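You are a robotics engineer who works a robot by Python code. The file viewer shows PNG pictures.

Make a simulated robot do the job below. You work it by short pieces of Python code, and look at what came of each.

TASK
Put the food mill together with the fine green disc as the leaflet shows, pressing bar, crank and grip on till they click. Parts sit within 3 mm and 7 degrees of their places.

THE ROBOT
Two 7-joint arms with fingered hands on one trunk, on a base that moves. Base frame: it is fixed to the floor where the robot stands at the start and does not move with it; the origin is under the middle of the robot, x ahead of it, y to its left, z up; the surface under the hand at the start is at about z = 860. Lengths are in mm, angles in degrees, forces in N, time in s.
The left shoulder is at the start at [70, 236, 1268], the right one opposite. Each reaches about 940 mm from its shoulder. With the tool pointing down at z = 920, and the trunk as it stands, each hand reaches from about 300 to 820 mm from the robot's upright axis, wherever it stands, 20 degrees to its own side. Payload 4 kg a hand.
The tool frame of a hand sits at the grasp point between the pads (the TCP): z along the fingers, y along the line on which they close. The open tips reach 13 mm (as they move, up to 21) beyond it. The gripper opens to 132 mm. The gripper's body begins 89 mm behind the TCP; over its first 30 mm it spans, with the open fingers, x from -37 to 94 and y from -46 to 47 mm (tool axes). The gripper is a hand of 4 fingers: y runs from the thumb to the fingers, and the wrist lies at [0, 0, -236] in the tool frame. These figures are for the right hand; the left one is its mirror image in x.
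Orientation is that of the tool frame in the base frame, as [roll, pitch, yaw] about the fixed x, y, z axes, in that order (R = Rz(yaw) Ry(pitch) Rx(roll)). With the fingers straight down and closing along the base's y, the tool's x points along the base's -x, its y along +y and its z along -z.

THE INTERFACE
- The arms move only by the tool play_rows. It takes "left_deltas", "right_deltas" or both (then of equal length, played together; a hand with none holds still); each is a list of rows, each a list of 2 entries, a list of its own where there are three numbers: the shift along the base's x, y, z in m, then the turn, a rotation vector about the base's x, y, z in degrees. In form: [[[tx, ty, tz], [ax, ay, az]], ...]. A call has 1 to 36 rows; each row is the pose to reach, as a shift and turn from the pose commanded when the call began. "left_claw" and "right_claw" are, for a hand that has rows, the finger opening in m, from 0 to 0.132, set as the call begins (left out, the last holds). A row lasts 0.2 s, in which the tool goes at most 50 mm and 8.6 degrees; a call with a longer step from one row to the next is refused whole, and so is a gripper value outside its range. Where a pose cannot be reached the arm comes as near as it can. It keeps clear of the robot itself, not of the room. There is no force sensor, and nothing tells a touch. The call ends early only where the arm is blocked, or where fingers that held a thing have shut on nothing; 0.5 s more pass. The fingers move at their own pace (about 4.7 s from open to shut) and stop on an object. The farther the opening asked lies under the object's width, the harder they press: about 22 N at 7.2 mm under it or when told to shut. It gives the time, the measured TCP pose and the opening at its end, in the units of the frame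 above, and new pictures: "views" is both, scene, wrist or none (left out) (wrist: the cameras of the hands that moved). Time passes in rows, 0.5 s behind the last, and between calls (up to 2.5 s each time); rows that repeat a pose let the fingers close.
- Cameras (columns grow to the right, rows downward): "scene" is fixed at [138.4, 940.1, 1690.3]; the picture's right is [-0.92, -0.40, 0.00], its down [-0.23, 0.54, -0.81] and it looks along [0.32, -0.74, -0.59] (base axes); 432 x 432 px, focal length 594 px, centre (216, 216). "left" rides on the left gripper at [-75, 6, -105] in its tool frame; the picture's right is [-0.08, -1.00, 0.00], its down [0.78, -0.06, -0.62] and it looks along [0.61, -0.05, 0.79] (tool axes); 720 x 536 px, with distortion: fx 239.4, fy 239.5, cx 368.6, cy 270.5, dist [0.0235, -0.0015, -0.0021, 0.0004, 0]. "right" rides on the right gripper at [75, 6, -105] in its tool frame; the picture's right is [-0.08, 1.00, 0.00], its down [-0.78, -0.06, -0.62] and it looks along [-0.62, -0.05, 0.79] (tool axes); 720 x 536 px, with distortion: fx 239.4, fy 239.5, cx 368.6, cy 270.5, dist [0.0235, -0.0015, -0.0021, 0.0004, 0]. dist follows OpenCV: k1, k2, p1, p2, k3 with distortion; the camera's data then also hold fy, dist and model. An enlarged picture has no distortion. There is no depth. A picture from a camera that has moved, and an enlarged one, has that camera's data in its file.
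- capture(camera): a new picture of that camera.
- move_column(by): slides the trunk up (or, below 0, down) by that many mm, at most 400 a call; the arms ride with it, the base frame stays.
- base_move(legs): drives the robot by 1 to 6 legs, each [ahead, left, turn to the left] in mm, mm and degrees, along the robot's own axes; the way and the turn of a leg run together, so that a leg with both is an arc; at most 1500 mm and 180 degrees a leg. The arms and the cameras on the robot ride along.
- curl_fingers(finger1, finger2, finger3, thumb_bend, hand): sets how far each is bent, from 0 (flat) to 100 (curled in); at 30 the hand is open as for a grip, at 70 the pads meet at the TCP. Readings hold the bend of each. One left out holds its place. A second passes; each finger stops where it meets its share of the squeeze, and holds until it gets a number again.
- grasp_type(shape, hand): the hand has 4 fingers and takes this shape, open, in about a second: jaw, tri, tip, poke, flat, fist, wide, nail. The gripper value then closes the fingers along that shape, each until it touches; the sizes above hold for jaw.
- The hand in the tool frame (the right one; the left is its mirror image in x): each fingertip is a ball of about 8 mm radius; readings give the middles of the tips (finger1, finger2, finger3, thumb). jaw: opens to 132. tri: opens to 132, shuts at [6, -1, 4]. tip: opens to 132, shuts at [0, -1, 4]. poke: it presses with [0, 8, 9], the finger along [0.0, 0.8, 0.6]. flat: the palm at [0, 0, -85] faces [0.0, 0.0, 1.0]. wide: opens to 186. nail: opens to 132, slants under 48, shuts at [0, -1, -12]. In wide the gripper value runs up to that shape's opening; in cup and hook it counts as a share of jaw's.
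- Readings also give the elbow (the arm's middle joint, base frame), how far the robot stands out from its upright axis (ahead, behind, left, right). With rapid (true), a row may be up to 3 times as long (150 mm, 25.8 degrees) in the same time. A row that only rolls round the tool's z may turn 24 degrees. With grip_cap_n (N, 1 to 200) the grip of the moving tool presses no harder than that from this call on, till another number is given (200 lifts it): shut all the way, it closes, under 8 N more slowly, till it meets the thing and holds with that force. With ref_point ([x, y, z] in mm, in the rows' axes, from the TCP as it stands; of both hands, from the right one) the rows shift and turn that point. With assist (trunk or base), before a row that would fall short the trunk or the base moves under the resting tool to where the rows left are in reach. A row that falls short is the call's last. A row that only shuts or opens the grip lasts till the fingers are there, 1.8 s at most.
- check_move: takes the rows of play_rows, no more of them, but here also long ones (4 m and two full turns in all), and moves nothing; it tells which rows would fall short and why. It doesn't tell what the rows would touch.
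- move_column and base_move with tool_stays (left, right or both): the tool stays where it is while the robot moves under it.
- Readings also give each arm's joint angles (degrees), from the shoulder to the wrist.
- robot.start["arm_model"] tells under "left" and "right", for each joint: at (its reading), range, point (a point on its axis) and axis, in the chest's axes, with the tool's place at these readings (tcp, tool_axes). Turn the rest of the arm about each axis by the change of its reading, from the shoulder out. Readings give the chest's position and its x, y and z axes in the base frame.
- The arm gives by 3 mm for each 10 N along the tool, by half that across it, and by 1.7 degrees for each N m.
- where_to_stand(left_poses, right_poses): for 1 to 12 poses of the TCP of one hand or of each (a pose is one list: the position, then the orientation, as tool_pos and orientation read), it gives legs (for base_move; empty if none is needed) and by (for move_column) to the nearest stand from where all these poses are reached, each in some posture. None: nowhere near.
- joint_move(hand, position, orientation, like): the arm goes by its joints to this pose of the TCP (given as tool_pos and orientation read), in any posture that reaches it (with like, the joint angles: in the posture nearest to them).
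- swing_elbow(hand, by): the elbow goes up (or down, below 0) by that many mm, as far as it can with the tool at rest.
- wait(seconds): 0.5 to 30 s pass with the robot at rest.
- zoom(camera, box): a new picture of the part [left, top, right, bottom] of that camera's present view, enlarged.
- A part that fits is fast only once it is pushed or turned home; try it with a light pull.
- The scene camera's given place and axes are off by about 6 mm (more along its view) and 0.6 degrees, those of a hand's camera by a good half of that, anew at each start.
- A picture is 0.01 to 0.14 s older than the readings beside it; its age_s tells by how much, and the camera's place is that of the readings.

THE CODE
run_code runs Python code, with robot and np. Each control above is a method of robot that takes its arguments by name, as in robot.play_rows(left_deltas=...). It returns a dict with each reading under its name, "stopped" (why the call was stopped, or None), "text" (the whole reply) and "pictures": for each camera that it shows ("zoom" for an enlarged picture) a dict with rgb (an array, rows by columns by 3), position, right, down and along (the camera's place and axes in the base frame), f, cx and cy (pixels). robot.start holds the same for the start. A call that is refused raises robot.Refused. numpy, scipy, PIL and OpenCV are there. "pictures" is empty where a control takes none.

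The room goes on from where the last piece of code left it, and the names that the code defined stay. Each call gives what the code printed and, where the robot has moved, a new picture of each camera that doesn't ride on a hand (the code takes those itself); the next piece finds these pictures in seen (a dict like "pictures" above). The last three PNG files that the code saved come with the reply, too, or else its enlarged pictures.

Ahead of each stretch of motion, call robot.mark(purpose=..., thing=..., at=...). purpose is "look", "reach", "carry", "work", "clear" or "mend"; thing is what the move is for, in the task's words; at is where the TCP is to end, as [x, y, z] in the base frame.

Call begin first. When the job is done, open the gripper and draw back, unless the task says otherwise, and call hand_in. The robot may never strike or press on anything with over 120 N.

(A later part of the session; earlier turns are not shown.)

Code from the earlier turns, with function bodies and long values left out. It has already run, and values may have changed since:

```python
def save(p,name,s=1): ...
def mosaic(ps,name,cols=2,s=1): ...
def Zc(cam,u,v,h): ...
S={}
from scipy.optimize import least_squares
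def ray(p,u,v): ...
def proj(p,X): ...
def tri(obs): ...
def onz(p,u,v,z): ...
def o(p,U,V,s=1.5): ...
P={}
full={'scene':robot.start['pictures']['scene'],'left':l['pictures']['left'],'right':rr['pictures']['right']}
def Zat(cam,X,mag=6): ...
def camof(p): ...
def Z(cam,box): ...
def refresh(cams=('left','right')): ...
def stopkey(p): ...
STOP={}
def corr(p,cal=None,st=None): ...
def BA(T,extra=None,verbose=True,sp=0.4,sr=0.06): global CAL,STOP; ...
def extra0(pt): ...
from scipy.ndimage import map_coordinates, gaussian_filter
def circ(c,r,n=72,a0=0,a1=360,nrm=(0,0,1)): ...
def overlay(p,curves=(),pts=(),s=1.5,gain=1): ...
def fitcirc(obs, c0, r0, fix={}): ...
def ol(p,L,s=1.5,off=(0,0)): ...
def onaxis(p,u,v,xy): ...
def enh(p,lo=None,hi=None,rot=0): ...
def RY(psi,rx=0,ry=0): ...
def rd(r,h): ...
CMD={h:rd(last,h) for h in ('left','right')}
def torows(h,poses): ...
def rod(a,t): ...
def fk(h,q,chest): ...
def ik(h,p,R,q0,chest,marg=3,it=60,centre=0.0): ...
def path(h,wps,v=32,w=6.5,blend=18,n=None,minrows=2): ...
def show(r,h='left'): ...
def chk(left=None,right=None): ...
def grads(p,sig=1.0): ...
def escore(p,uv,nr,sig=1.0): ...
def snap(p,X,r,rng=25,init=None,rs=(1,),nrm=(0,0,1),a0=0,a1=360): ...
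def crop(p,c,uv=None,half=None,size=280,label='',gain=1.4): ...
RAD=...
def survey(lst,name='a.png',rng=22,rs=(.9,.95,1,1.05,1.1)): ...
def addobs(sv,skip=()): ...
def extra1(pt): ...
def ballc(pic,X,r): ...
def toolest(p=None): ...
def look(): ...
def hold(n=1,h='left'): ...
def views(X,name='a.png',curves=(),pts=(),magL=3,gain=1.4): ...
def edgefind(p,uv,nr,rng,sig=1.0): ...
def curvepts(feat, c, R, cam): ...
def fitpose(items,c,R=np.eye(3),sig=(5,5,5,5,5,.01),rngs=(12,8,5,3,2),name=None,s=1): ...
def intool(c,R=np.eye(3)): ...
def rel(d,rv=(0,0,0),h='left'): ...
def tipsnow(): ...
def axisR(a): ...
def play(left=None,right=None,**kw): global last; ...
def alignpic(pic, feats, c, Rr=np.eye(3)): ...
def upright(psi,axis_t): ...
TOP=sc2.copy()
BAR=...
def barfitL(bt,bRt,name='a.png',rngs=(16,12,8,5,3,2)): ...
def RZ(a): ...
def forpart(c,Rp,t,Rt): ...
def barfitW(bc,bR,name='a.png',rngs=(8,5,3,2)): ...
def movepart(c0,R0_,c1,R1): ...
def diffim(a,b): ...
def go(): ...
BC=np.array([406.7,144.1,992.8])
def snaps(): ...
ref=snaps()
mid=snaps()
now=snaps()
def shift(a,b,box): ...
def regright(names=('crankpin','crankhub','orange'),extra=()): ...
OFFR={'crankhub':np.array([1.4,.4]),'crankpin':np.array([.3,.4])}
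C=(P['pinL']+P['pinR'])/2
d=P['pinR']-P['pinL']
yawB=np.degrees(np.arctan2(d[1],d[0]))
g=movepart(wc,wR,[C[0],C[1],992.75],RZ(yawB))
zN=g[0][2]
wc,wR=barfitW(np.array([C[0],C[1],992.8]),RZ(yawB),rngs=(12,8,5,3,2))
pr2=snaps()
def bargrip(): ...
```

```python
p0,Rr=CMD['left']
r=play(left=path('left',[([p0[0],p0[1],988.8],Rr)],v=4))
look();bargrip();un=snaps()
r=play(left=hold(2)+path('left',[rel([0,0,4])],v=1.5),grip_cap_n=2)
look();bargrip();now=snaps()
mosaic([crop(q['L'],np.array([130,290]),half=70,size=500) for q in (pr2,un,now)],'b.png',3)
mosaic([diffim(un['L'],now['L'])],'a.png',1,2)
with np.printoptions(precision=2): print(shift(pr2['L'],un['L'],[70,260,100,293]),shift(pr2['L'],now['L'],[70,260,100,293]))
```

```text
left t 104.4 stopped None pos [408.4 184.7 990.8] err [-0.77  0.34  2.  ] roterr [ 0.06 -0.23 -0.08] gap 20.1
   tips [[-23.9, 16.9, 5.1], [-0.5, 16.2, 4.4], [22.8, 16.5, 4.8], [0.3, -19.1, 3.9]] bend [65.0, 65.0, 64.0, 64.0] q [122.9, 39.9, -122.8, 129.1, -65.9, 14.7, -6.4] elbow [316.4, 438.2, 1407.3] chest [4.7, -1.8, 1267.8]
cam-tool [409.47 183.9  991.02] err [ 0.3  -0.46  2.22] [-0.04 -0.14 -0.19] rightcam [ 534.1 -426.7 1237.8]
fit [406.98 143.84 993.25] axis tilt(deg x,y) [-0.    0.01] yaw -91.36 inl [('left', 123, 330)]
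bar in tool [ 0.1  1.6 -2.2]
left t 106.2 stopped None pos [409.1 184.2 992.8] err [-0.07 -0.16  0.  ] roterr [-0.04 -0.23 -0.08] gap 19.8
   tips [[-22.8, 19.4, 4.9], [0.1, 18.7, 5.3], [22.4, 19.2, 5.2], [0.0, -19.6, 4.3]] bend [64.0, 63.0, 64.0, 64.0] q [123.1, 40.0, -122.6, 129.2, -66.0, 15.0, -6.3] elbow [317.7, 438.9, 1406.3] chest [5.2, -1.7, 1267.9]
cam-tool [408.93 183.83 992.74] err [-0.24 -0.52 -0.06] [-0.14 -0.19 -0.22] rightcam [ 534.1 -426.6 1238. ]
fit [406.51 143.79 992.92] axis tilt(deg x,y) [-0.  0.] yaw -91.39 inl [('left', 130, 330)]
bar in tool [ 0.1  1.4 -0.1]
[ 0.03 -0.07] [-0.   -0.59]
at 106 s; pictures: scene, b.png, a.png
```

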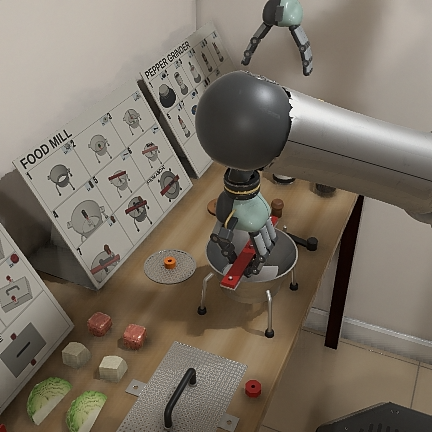

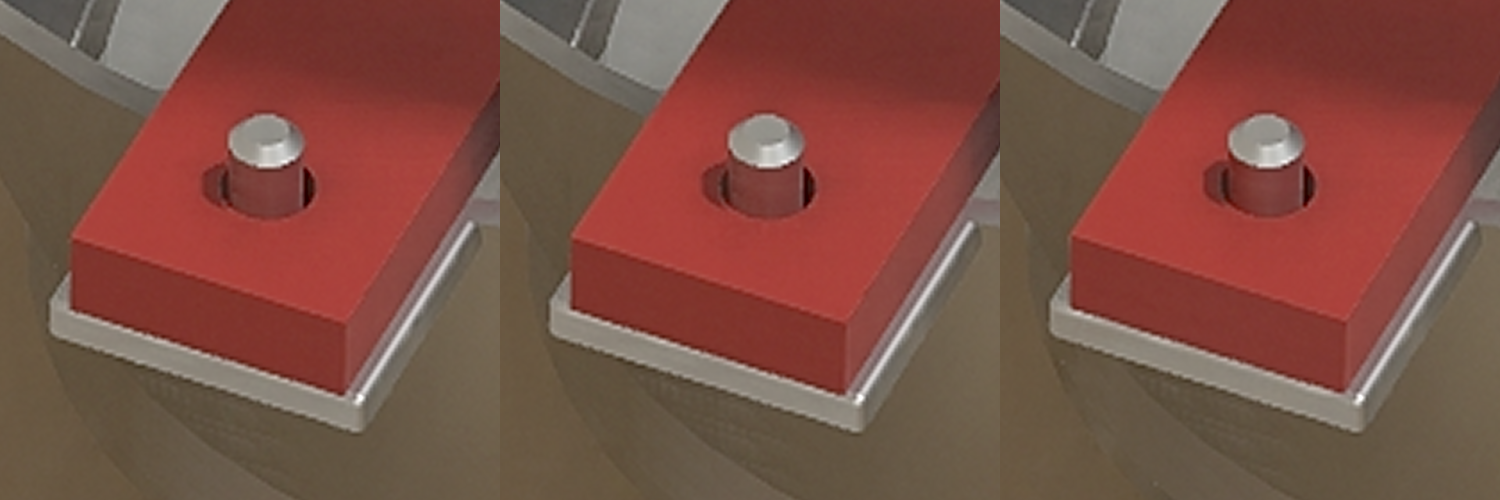

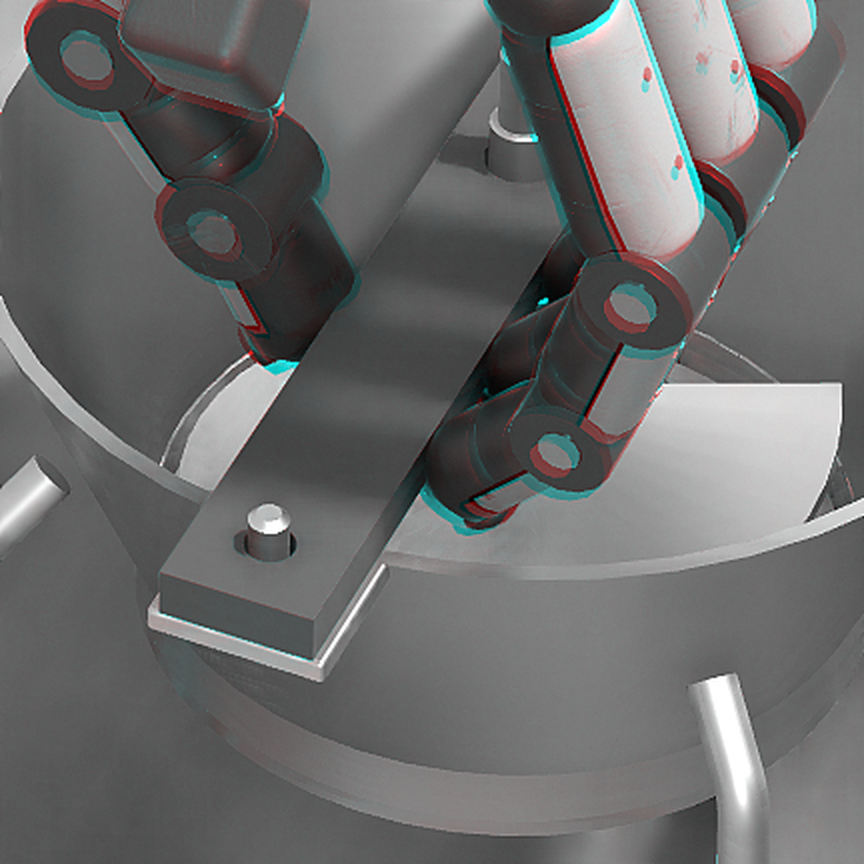

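```python
r=play(left=path('left',[rel([0,-1.5,2.5])],v=1.5))
look();bargrip();now2=snaps()
mosaic([diffim(un['L'],now2['L'])],'a.png',1,2)
with np.printoptions(precision=2): print(shift(pr2['L'],now2['L'],[70,260,100,293]))
regright();wc,wR=barfitW(wc,wR,name='b.png')
```

```text
left t 107.3 stopped None pos [409.7 184.  994.9] err [ 0.53  1.14 -0.4 ] roterr [-0.14 -0.22 -0.08] gap 19.0
   tips [[-23.1, 17.7, 6.2], [0.1, 18.7, 5.3], [23.1, 18.3, 6.0], [0.0, -19.6, 4.3]] bend [64.0, 63.0, 63.0, 64.0] q [124.0, 39.6, -123.5, 129.2, -65.2, 15.4, -6.1] elbow [315.8, 436.3, 1415.1] chest [5.2, -1.6, 1268.1]
cam-tool [408.12 182.38 994.51] err [-1.05 -0.48 -0.79] [-0.11 -0.23 -0.13] rightcam [ 534.  -426.5 1237.9]
fit [405.82 142.6  993.5 ] axis tilt(deg x,y) [0. 0.] yaw -91.28 inl [('left', 124, 330)]
bar in tool [-0.2  1.4  1.1]
[-0.   -0.62]
right reg [ 0.81 -0.63 -0.46 -0.07  0.09  0.03] [ 0.18 -0.21 -0.13  0.13 -0.04  0.07]
fit [406.4  144.35 993.01] axis tilt(deg x,y) [-0.1  -0.02] yaw -91.33 inl [('scene', 164, 375), ('scene', 95, 375), ('right', 279, 361)]
pinR hole bottom [404.18  47.97 984.97] off [0.09 0.14]
shaft hole bottom [406.41 144.35 985.01] off [-0.29  0.03]
pinL hole bottom [408.64 240.74 985.05] off [-0.39  0.16]
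at 107 s; pictures: scene, a.png, b.png
```

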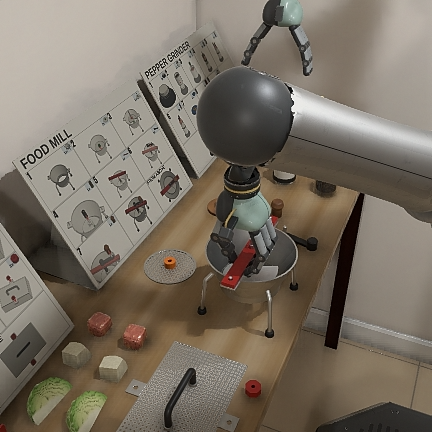

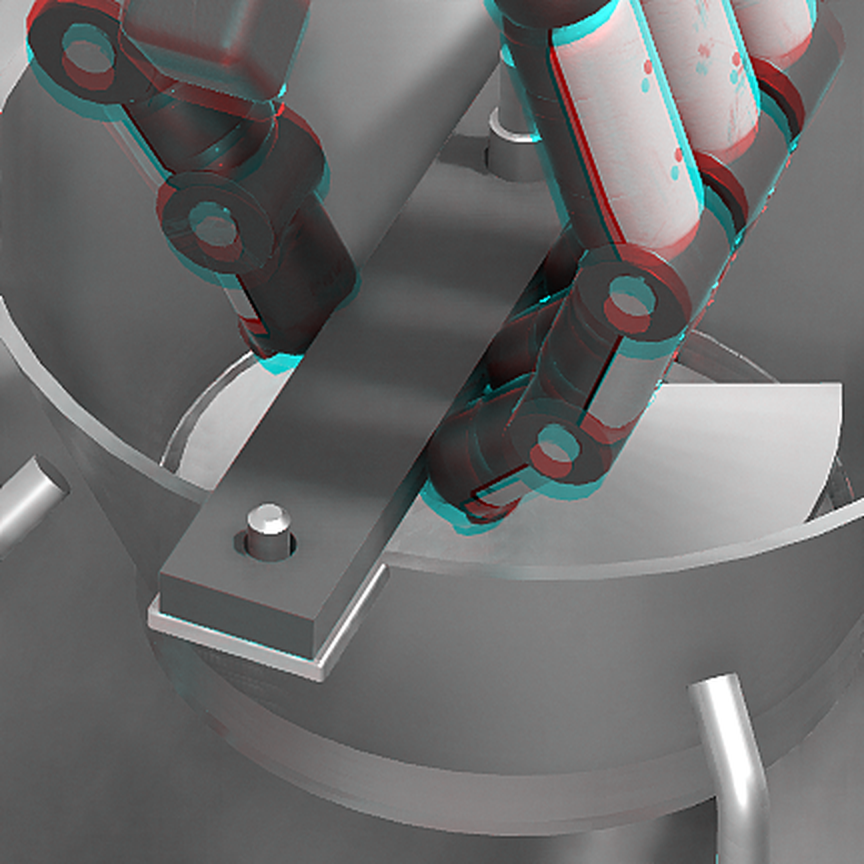

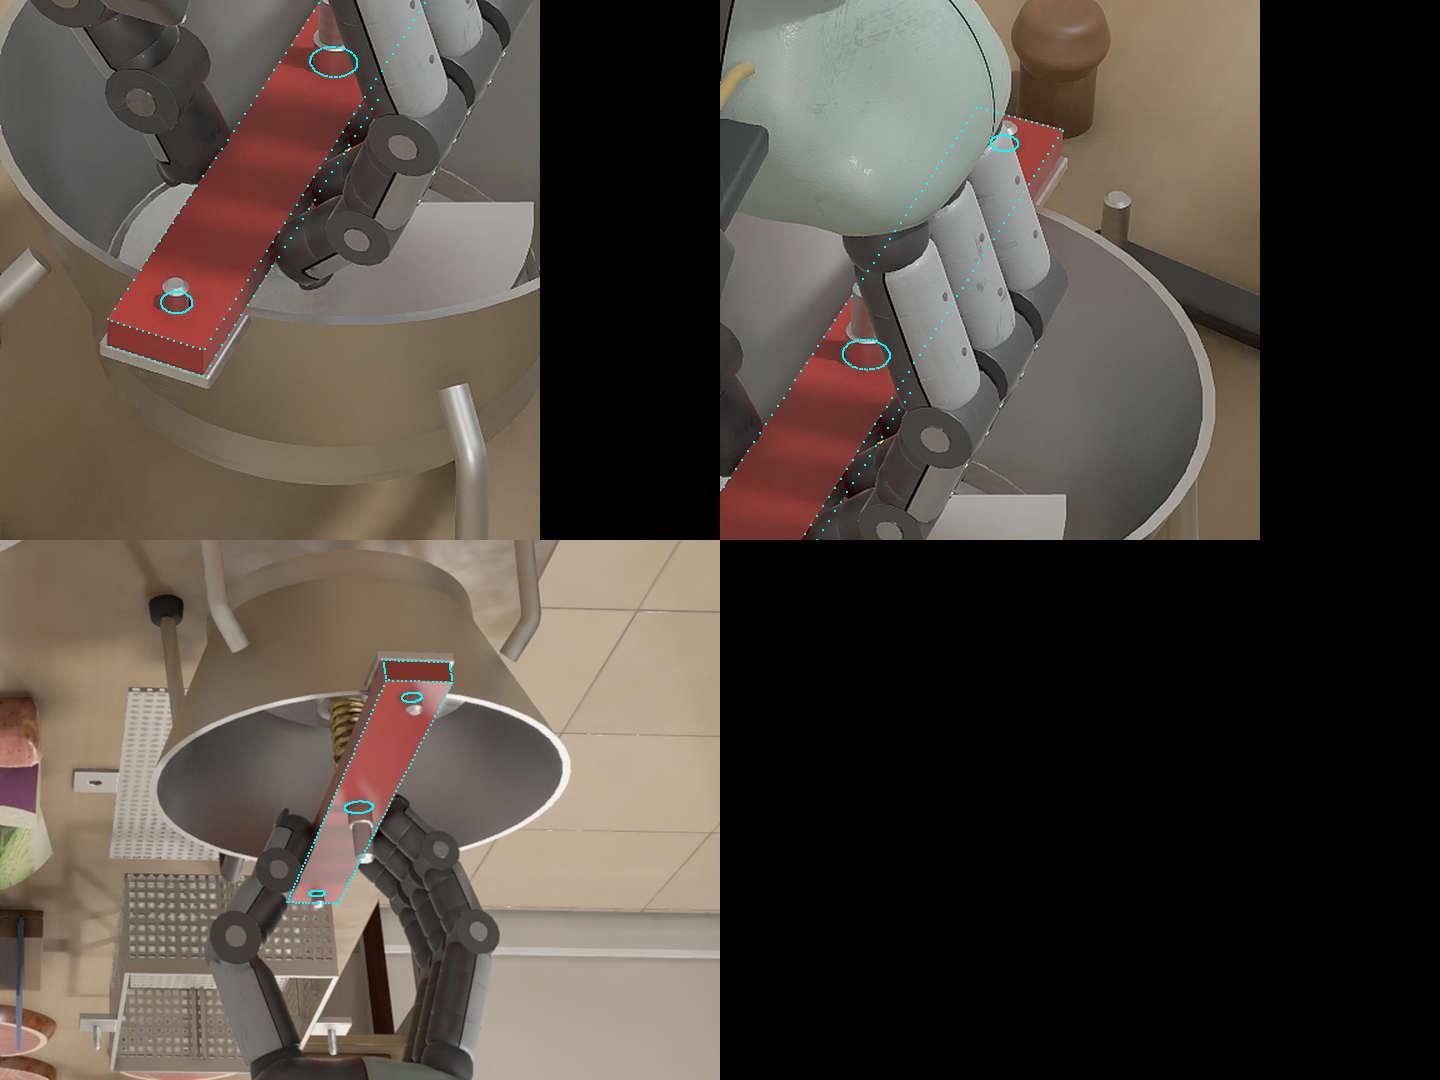

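```python
CH=P['crankhub'].copy();d=P['crankpin']-CH;yawC=np.degrees(np.arctan2(d[1],d[0]));LC=np.hypot(d[0],d[1]);print(CH,yawC,LC,d[2])
Sx=Zat('scene',CH+[30,-7,-8],6);Rx=Zat('right',CH+[30,-7,-8],6)
def crankcurves(c,Rc,at=-15.5,w=7):
    L=[circ([0,0,0],10,150),circ([0,0,-2],12,150),circ([0,0,-21.6],12,150),circ([LC,0,d[2]],2.8,45)]
    for sy in (-w,w):
        for z in (at,-21.6): L.append(np.linspace([10,sy,z],[LC+8,sy,z],120))
    return c+np.vstack(L)@Rc.T
cv=crankcurves(CH,RZ(yawC))
mosaic([crop(q,proj(corr(q),CH+[30,-7,-8]),u,half=h,size=750,gain=2.2) for q,h in ((Sx,150),(Rx,160)) for u in (None,proj(corr(q),cv))],'a.png')
```

```text
[338.  -61.8 881.2] -12.771660042895915 69.92959560916312 6.296798800945226
at 107 s; pictures: a.png
```

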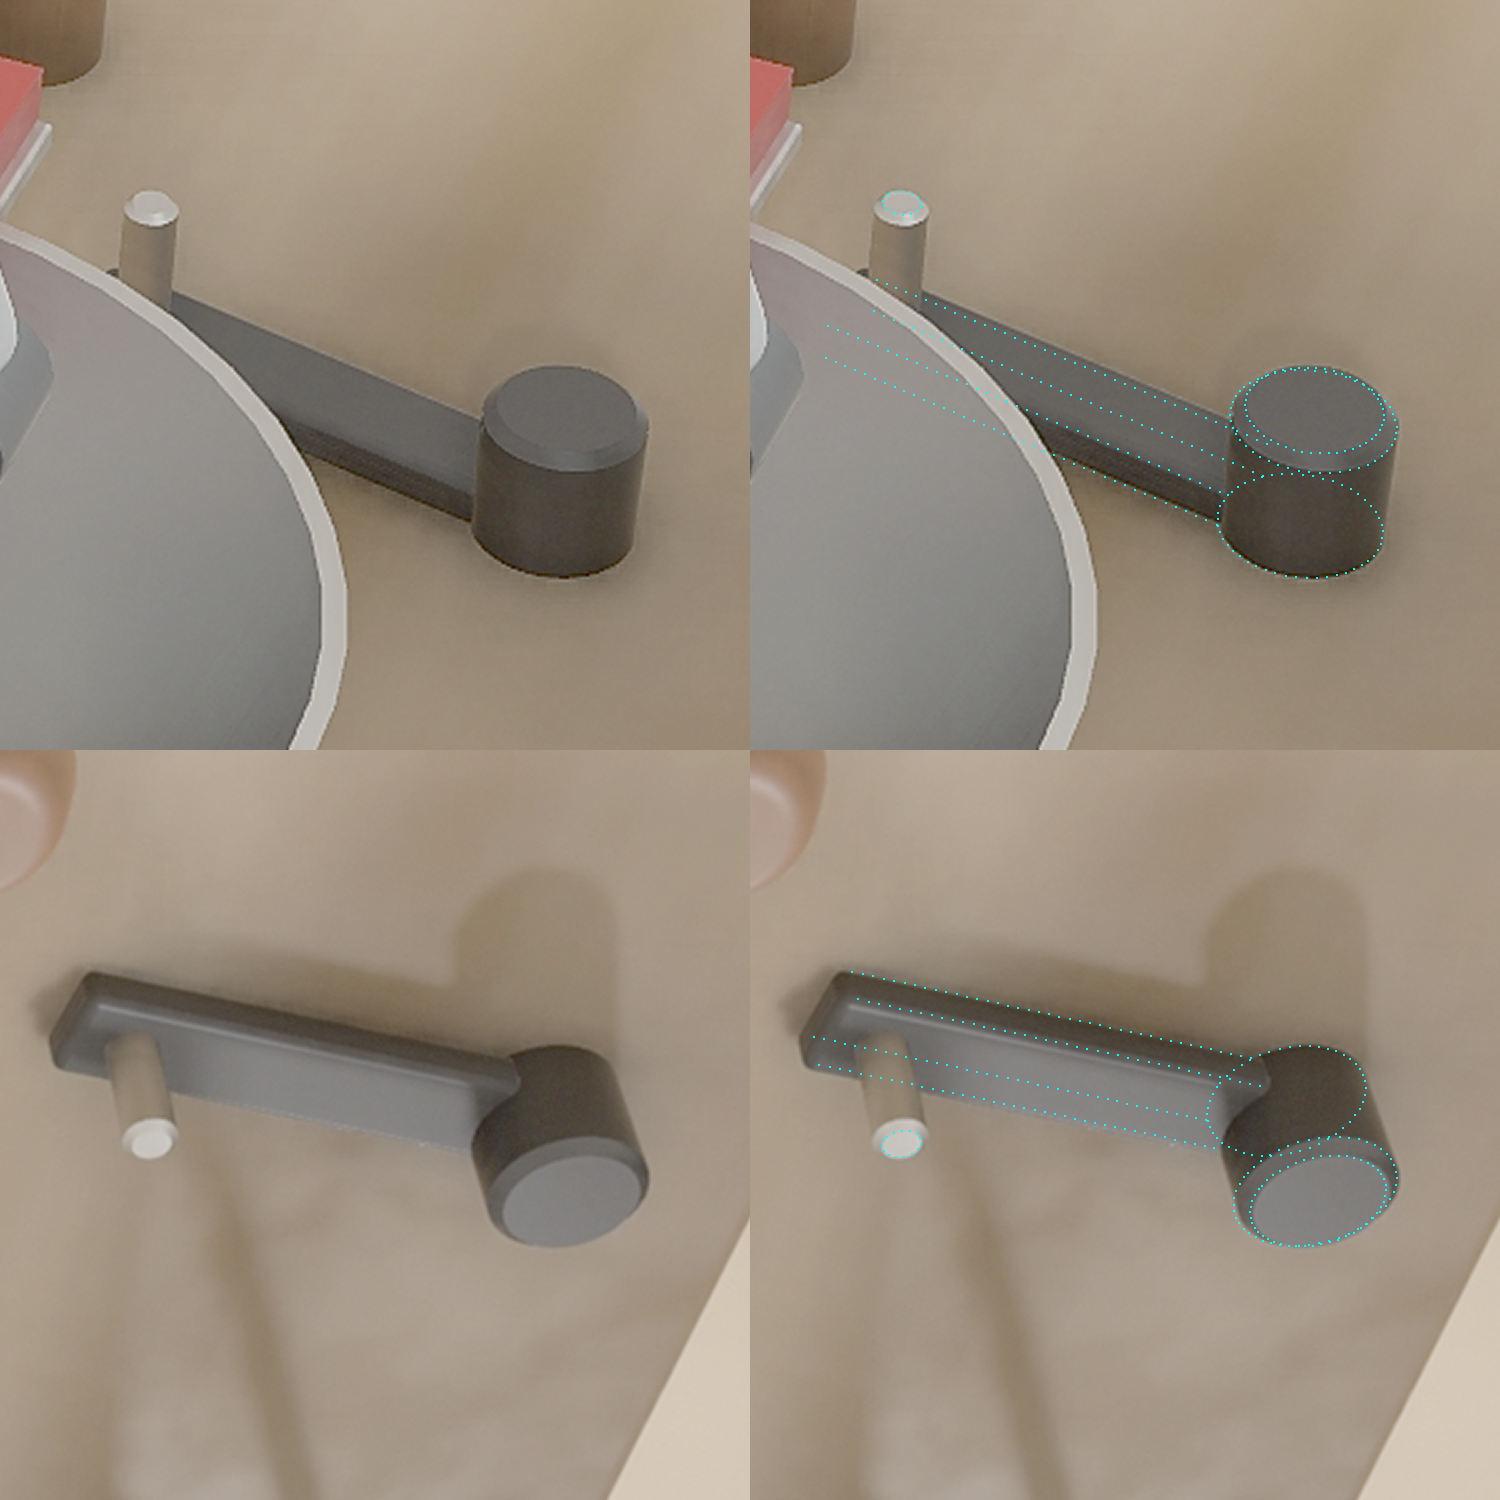

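```python
robot.mark(purpose='clear',thing='bar',at=[408,178,1036])
p0=CMD['left'][0]
r=play(left=hold(2)+path('left',[([408,178,1036],RY(92))],v=16),left_claw=0.07,grip_cap_n=200)
r=robot.grasp_type(shape='tri',hand='left');last=r;show(r)
look();regright()
aft=snaps()
with np.printoptions(precision=2): print(shift(pr2['L'],aft['L'],[70,260,100,293]))
wc,wR=barfitW(wc,wR,name='b.png')
SH3=[('circ',(0,0,0),2.8),('cyl',(0,0),5.0,-21,-16),('cyl',(0,0),4.0,-13,-2),('near',(0,0,-14.5),5.0)]
V=views(TOP,'a.png')
t2,_=fitpose([(V['S'],SH3),(V['R'],SH3)],TOP,sig=(3,3,3,.3,.3,.01),rngs=(8,5,3,2))
```

```text
left t 110.5 stopped None pos [ 406.5  179.3 1036.1] err [-1.5  1.3  0.1] roterr [-0.1  0.1 -0.3] gap 69.2
   tips [[-23.1, 42.5, 4.9], [0.7, 43.1, 5.3], [22.8, 43.6, 4.8], [0.2, -43.7, 4.4]] bend [49.0, 49.0, 49.0, 49.0] q [128.8, 39.6, -119.5, 131.4, -68.4, 19.7, -0.4] elbow [300.2, 435.9, 1431.8] chest [5.1, -1.8, 1268.1]
left t 111.4 stopped None pos [ 406.4  179.4 1036. ] err [-1.6  1.4  0. ] roterr [-0.1  0.1 -0.3] gap 127.9
   tips [[-22.9, 70.7, 5.3], [-0.1, 73.6, 5.1], [22.8, 100.2, -9.7], [-0.1, -71.4, 5.1]] bend [31.0, 30.0, 5.0, 32.0] q [128.8, 39.6, -119.5, 131.3, -68.4, 19.7, -0.4] elbow [300.2, 435.9, 1431.8] chest [5.0, -1.8, 1268.1]
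cam-tool [ 407.15  178.59 1035.77] err [-0.85  0.59 -0.23] [ 0.09  0.11 -0.2 ] rightcam [ 534.1 -426.6 1237.8]
right reg [ 0.83 -0.48 -0.62 -0.05  0.1   0.01] [ 0.17 -0.12 -0.11  0.07 -0.06  0.06]
[ 0.2  -0.42]
fit [406.4  144.39 993.02] axis tilt(deg x,y) [-0.33  0.02] yaw -91.32 inl [('scene', 203, 375), ('scene', 128, 375), ('right', 296, 361)]
pinR hole bottom [404.22  48.   985.04] off [0.13 0.17]
shaft hole bottom [406.45 144.38 985.02] off [-0.25  0.06]
pinL hole bottom [408.67 240.77 985.  ] off [-0.36  0.19]
fit [ 406.37  144.42 1014.9 ] axis tilt(deg x,y) [-0.01 -0.02] yaw -0.0 inl [('scene', 113, 150), ('right', 120, 150)]
at 111 s; pictures: scene, b.png, a.png
```

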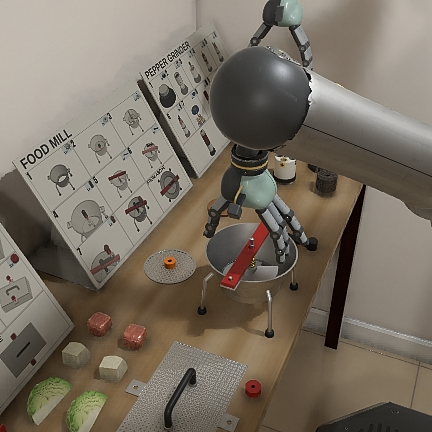

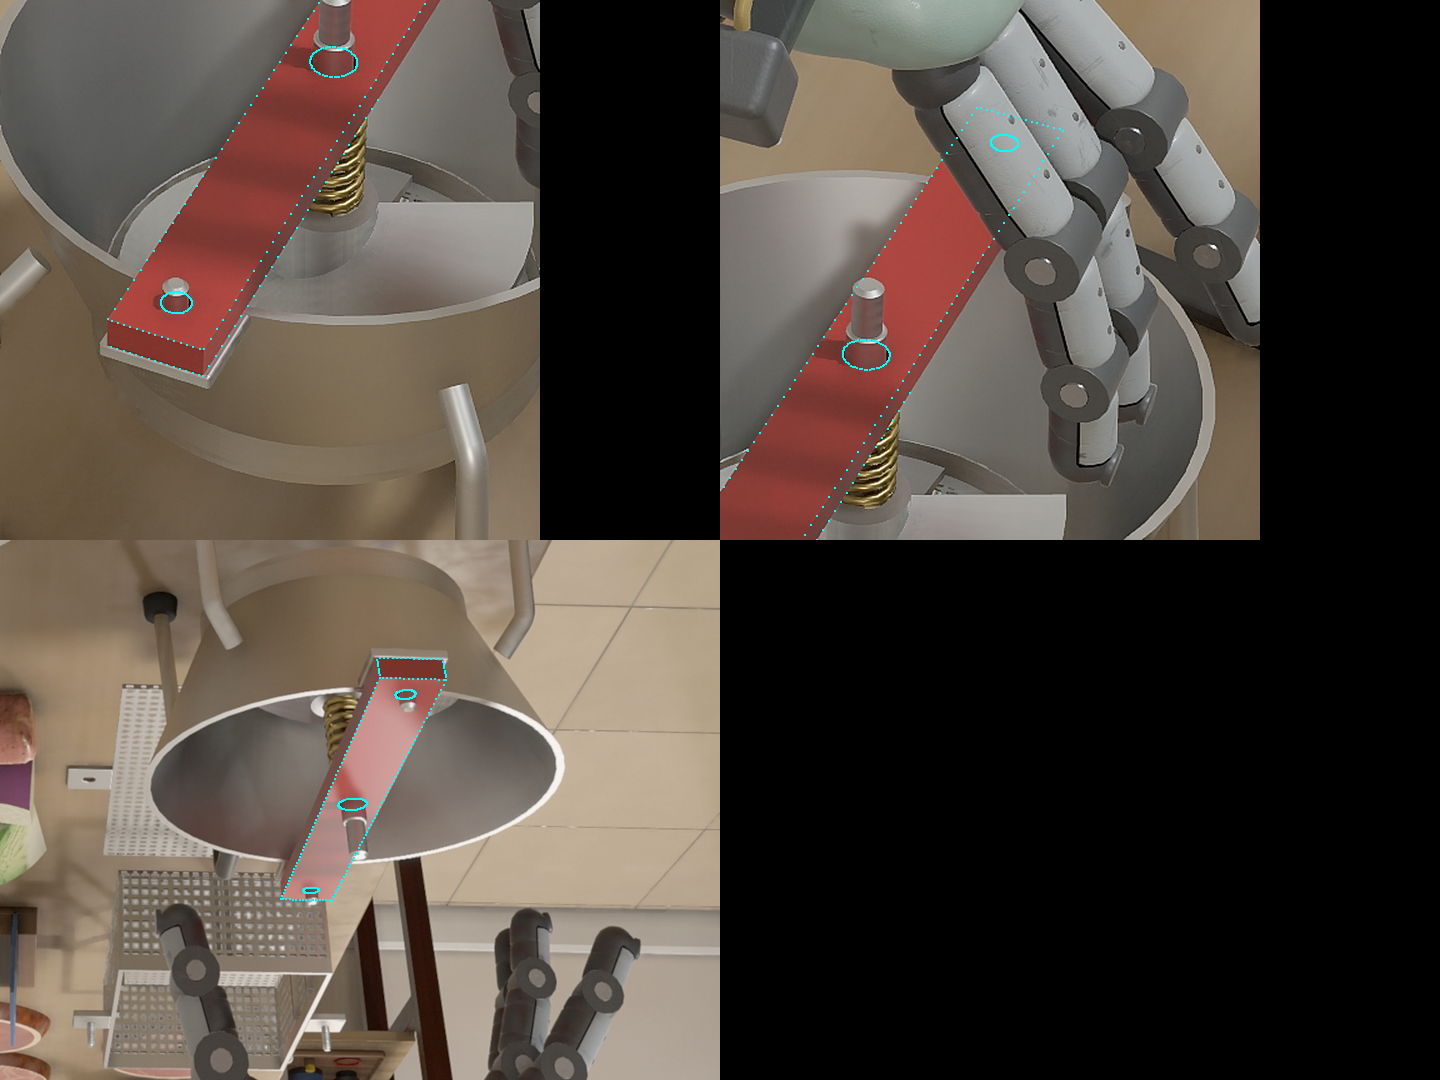

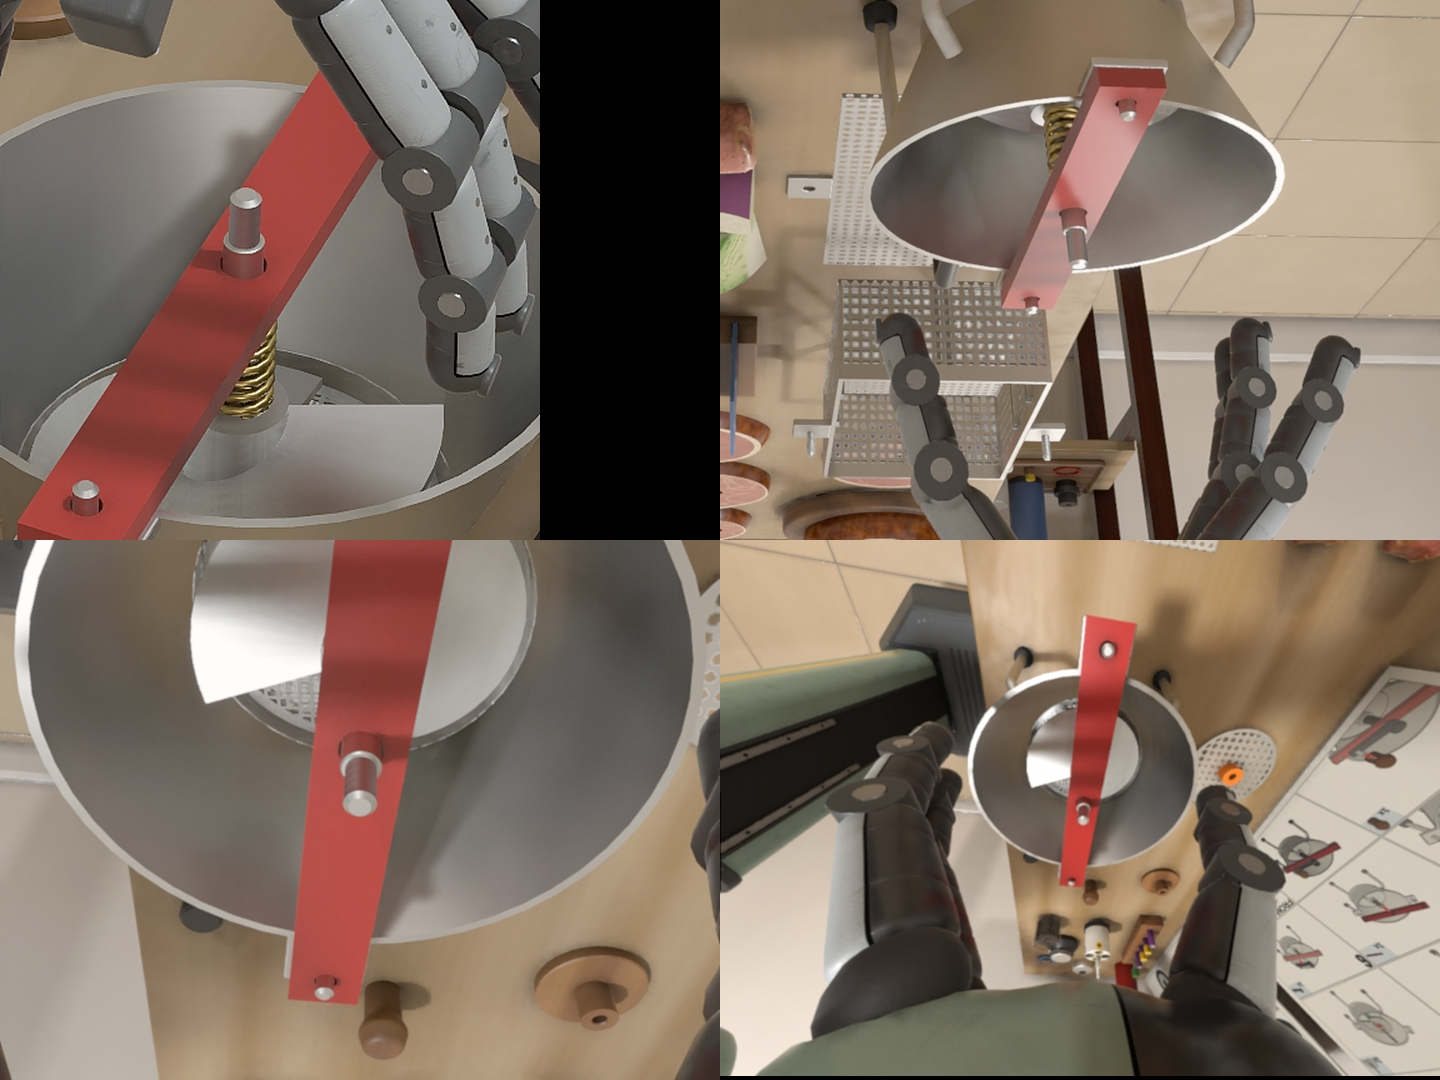

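```python
TOP=t2.copy();CH=np.array([337.8,-61.7,881.4])
Rg=RY(167.2);g=CH-Rg@np.array([-7,1,0])
robot.mark(purpose='reach',thing='crank',at=[g[0],g[1],878])
pl=path('left',[([355,-35,1036],RY(155)),([g[0],g[1],985],Rg),([g[0],g[1],900],Rg)],v=28,w=7,blend=14)
print(np.array([p for p,R in pl]));assert chk(left=pl)
r=play(left=pl,left_claw=0.036)
look();p,R=toolest()
CRANK=[('circ',(0,0,0),10),('near',(0,0,-2),12),('near',(0,0,-21.9),12),('cyl',(0,0),12,-20,-3),('circ',(70,0,6.1),2.8),('line',(16,7,-14.5),(76,7,-14.5)),('line',(16,-7,-14.5),(76,-7,-14.5))]
V=views(CH+[20,0,0],'b.png',magL=3)
cc,cR=fitpose([(V['L'],CRANK)],CH,RZ(yawC),sig=(5,5,3,.05,.05,1),rngs=(16,12,8,5,3,2),name='a.png',s=1.5);ct,cRt=intool(cc,cR);print(ct)
```

```text
[[ 406.6  172.3 1036. ]
 [ 402.4  155.5 1036. ]
 [ 396.9  133.2 1036. ]
 [ 391.3  110.9 1036. ]
 [ 385.8   88.6 1036. ]
 [ 380.2   66.3 1036. ]
 [ 374.7   44.  1036. ]
 [ 369.1   21.7 1036. ]
 [ 363.6   -0.6 1036. ]
 [ 358.1  -22.5 1035. ]
 [ 353.   -40.  1024.2]
 [ 348.4  -52.6 1002.6]
 [ 345.4  -60.8  978.5]
 [ 344.9  -62.3  952.5]
 [ 344.8  -62.3  926.2]
 [ 344.8  -62.3  906.5]
 [ 344.8  -62.3  900. ]]
left t 115.3 stopped None pos [345.8 -63.8 899.6] err [ 0.95 -1.52 -0.4 ] roterr [ 0.41  0.01 -0.  ] gap 35.9
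   tips [[-23.1, 25.8, 5.0], [0.2, 25.5, 5.0], [22.9, 102.2, -11.7], [0.1, -28.3, 4.0]] bend [59.0, 59.0, 1.0, 59.0] q [105.3, -4.4, -113.8, 113.4, -61.5, 4.5, 102.9] elbow [405.0, 181.9, 1345.1] chest [3.3, -2.7, 1268.7]
cam-tool [345.95 -62.64 898.34] err [ 1.1  -0.36 -1.66] [ 0.26  0.01 -0.04] rightcam [ 533.  -426.9 1237.6]
fit [339.13 -62.45 881.57] axis tilt(deg x,y) [-0.01 -0.  ] yaw -12.51 inl [('left', 167, 270)]
[-6.7  1.4 16.8]
at 115 s; pictures: scene, b.png, a.png
```

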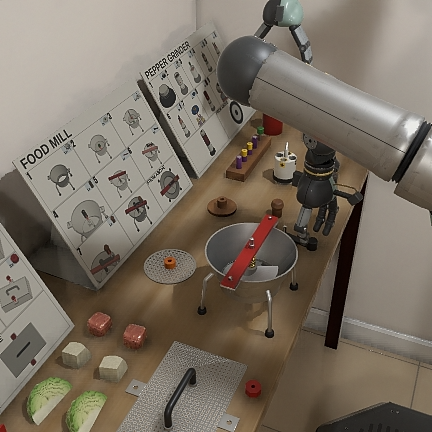

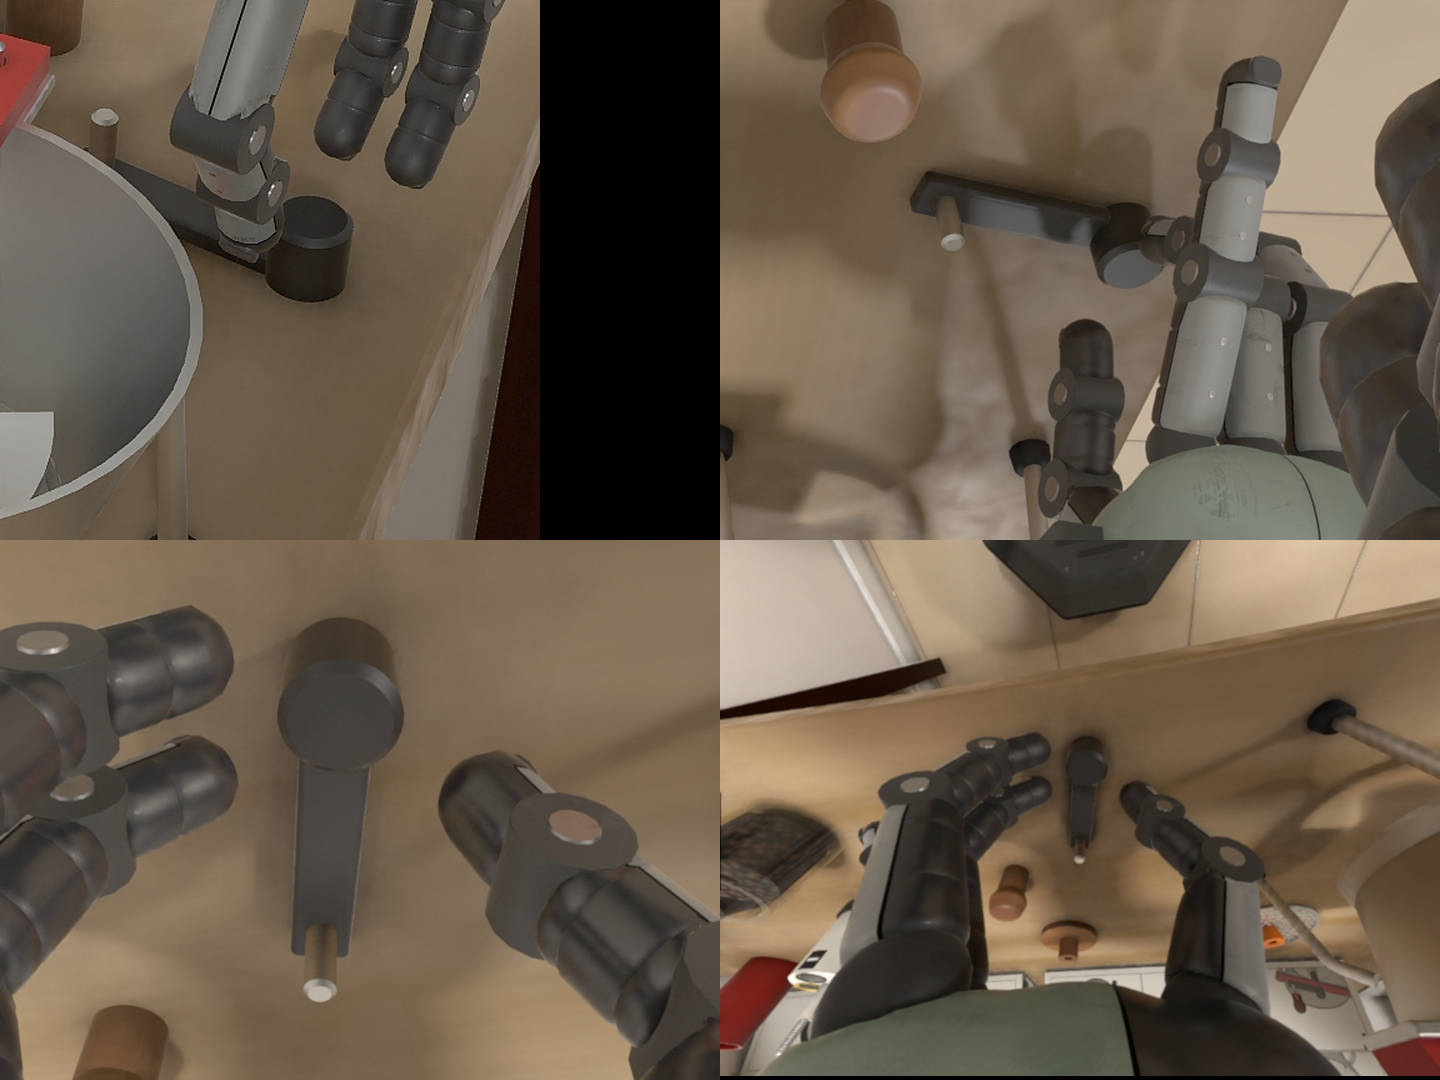

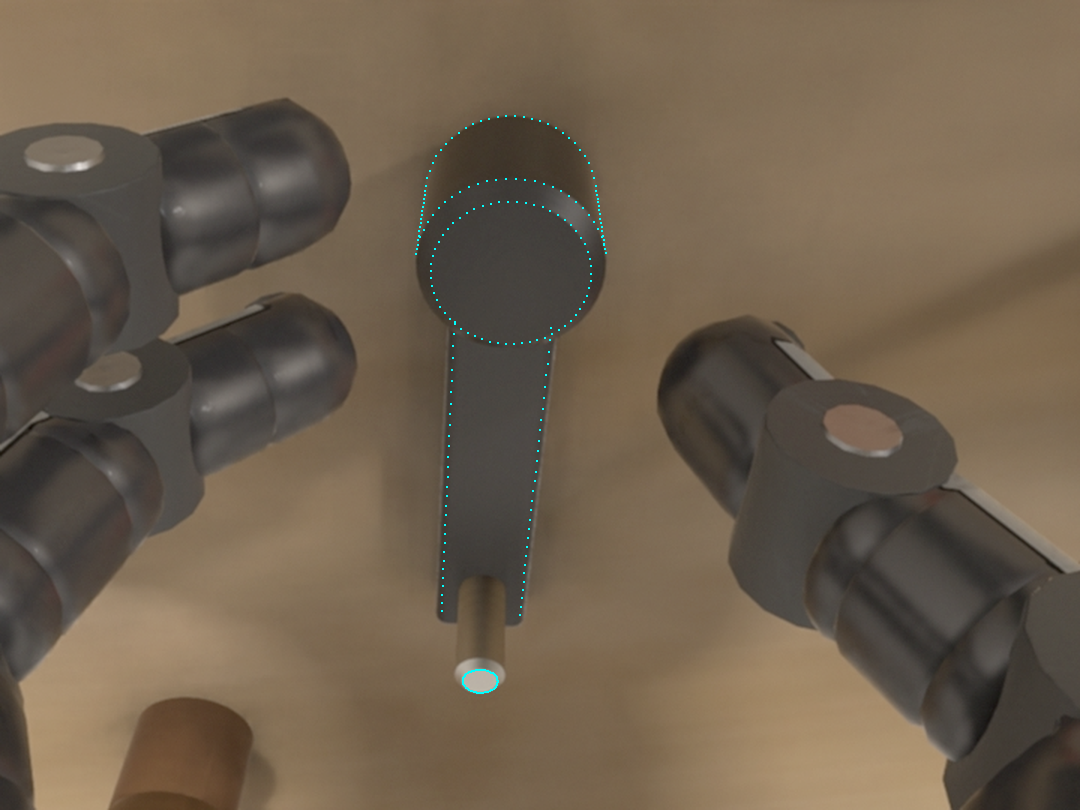

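```python
CRANK=CRANK[:5]+[('line',(16,7.9,-15.3),(76,7.9,-15.3)),('line',(16,-7.9,-15.3),(76,-7.9,-15.3))]
Rt=CMD['left'][1]
r=play(left=path('left',[rel(Rt@np.array([.3,.2,20.3]))],v=10))
look();L=Zat('left',CH+[25,0,0],3)
cc,cR=fitpose([(L,CRANK)],CH,RZ(yawC),sig=(5,5,3,.05,.05,1),rngs=(16,12,8,5,3,2));ct,cRt=intool(cc,cR);print(ct)
assert abs(ct[0]+7)<1.5 and abs(ct[1]-1.2)<2
r=play(left=hold(1),left_claw=0.0,grip_cap_n=12)
look()
def crankL(ct,cRt,name='a.png',rngs=(20,16,12,8,5,3,2)):
    p,R=toolest();c=p+R@ct;Rc=R@cRt;L=Zat('left',c+Rc[:,0]*25,3)
    cc,cR=fitpose([(L,CRANK)],c,Rc,sig=(5,5,2,5,5,5),rngs=rngs,name=name,s=1.5);a,b=intool(cc,cR);print('in tool',a);return cc,cR,a,b
cc,cR,ct2,cRt2=crankL(ct,cRt)
V=views(CH+[20,0,0],'b.png',magL=3)
```

```text
left t 116.5 stopped None pos [345.4 -63.  879. ] err [ 0.3  -0.46 -0.7 ] roterr [ 0.29 -0.07  0.  ] gap 35.9
   tips [[-23.1, 25.8, 5.0], [0.2, 25.5, 5.0], [22.8, 103.6, -12.0], [0.1, -28.3, 4.0]] bend [59.0, 59.0, 1.0, 59.0] q [102.9, -5.3, -115.7, 111.9, -60.7, 2.2, 102.0] elbow [410.3, 172.3, 1331.8] chest [3.3, -2.7, 1268.7]
cam-tool [346.24 -63.51 878.44] err [ 1.14 -0.97 -1.26] [ 0.29  0.01 -0.06] rightcam [ 533.2 -426.9 1237.5]
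fit [339.61 -62.74 882.13] axis tilt(deg x,y) [-0.01  0.  ] yaw -12.55 inl [('left', 207, 270)]
[-6.6  0.7 -3.7]
left t 118.6 stopped None pos [345.4 -63.  879.1] err [ 0.3  -0.46 -0.6 ] roterr [ 0.29 -0.07  0.  ] gap 12.4
   tips [[-24.2, 8.1, 4.9], [-0.2, 18.1, 4.9], [22.9, 96.1, -5.7], [-0.3, -16.3, 3.2]] bend [70.0, 64.0, 8.0, 66.0] q [102.9, -5.3, -115.7, 111.9, -60.7, 2.2, 102.1] elbow [410.3, 172.3, 1331.8] chest [3.4, -2.7, 1268.7]
cam-tool [346.24 -63.52 878.53] err [ 1.14 -0.98 -1.17] [ 0.29  0.01 -0.06] rightcam [ 533.2 -426.8 1237.5]
fit [339.18 -65.72 883.22] axis tilt(deg x,y) [-3.48 -2.31] yaw -19.4 inl [('left', 128, 270)]
in tool [-6.4  3.7 -4.7]
at 119 s; pictures: scene, a.png, b.png
```

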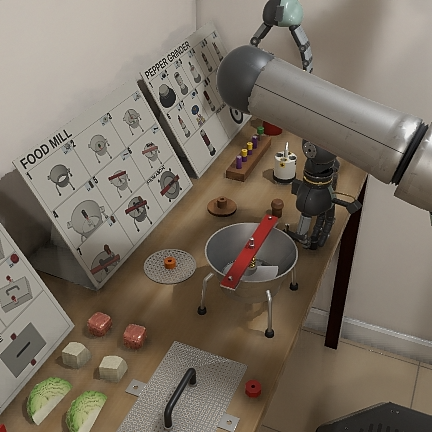

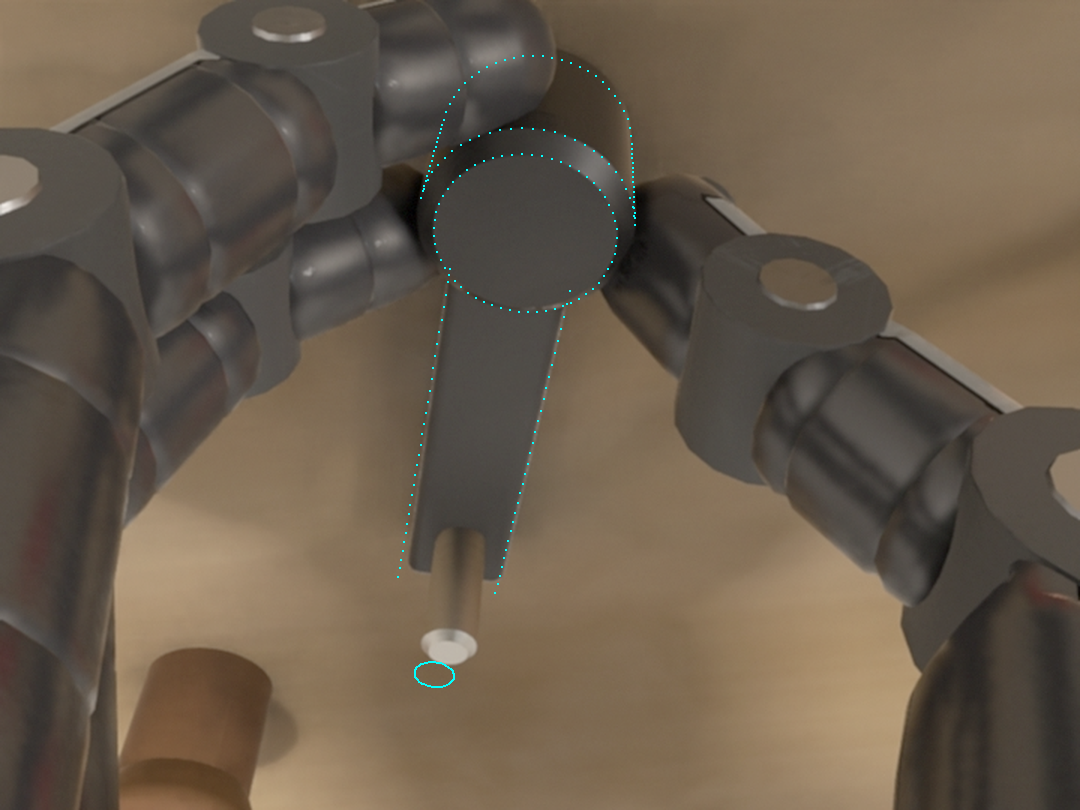

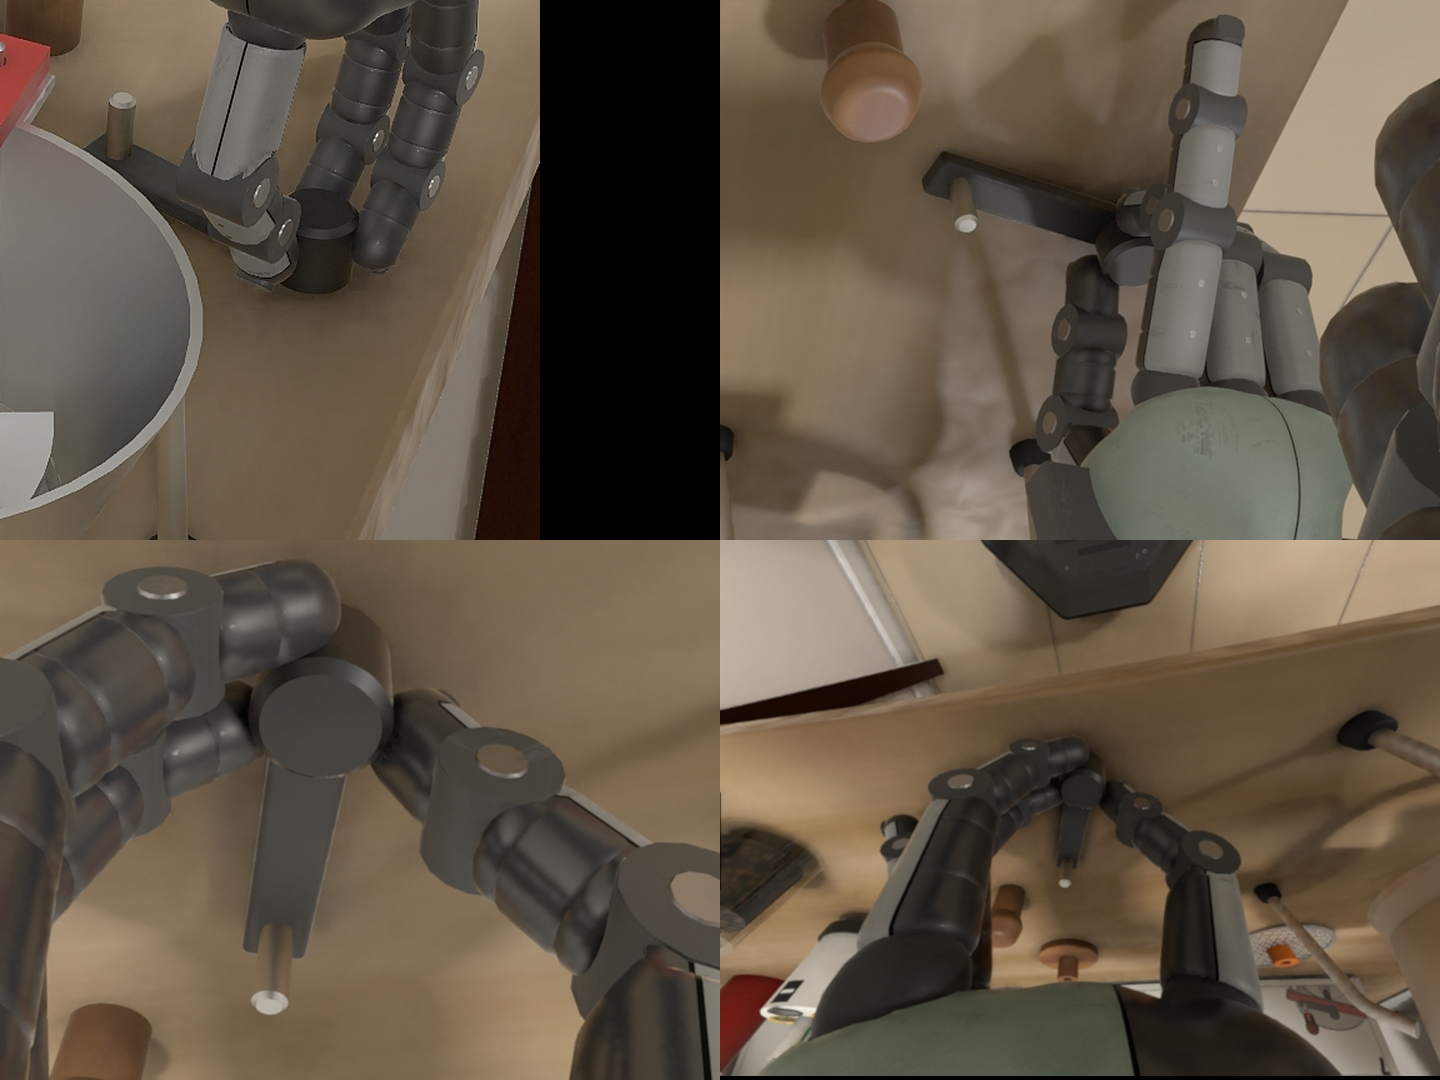

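```python
p,R=toolest()
cc,cR,ct,cRt=crankL(np.array([-7.2,3.5,-3.8]),R.T@RZ(-18.3),rngs=(10,8,5,3,2))
robot.mark(purpose='carry',thing='crank',at=[409,137,1018])
r=play(left=path('left',[rel([0,0,25])],v=9))
look();regright(names=('orange',)) if False else None
cc,cR,ct2,cRt2=crankL(ct,cRt,rngs=(14,10,8,5,3,2))
V=views(cc+[20,0,0],'b.png',magL=3)
```

```text
fit [338.95 -65.66 883.29] axis tilt(deg x,y) [-0.06 -2.29] yaw -18.1 inl [('left', 184, 270)]
in tool [-6.6  3.7 -4.8]
left t 119.9 stopped None pos [345.9 -62.2 904.5] err [ 0.8   0.34 -0.2 ] roterr [ 0.29 -0.07  0.  ] gap 12.3
   tips [[-24.2, 8.1, 4.9], [-0.2, 18.1, 4.9], [23.8, 80.6, 3.4], [-0.3, -16.3, 3.2]] bend [70.0, 64.0, 24.0, 66.0] q [105.4, -4.0, -112.9, 113.9, -62.4, 4.6, 103.1] elbow [404.0, 182.7, 1347.5] chest [3.3, -2.7, 1268.7]
cam-tool [344.79 -61.1  903.97] err [-0.3   1.44 -0.73] [ 0.23  0.14 -0.04] rightcam [ 533.2 -426.9 1237.6]
fit [337.55 -63.29 908.81] axis tilt(deg x,y) [ 0.51 -1.97] yaw -18.18 inl [('left', 204, 270)]
in tool [-6.6  3.7 -4.8]
at 120 s; pictures: scene, a.png, b.png
```

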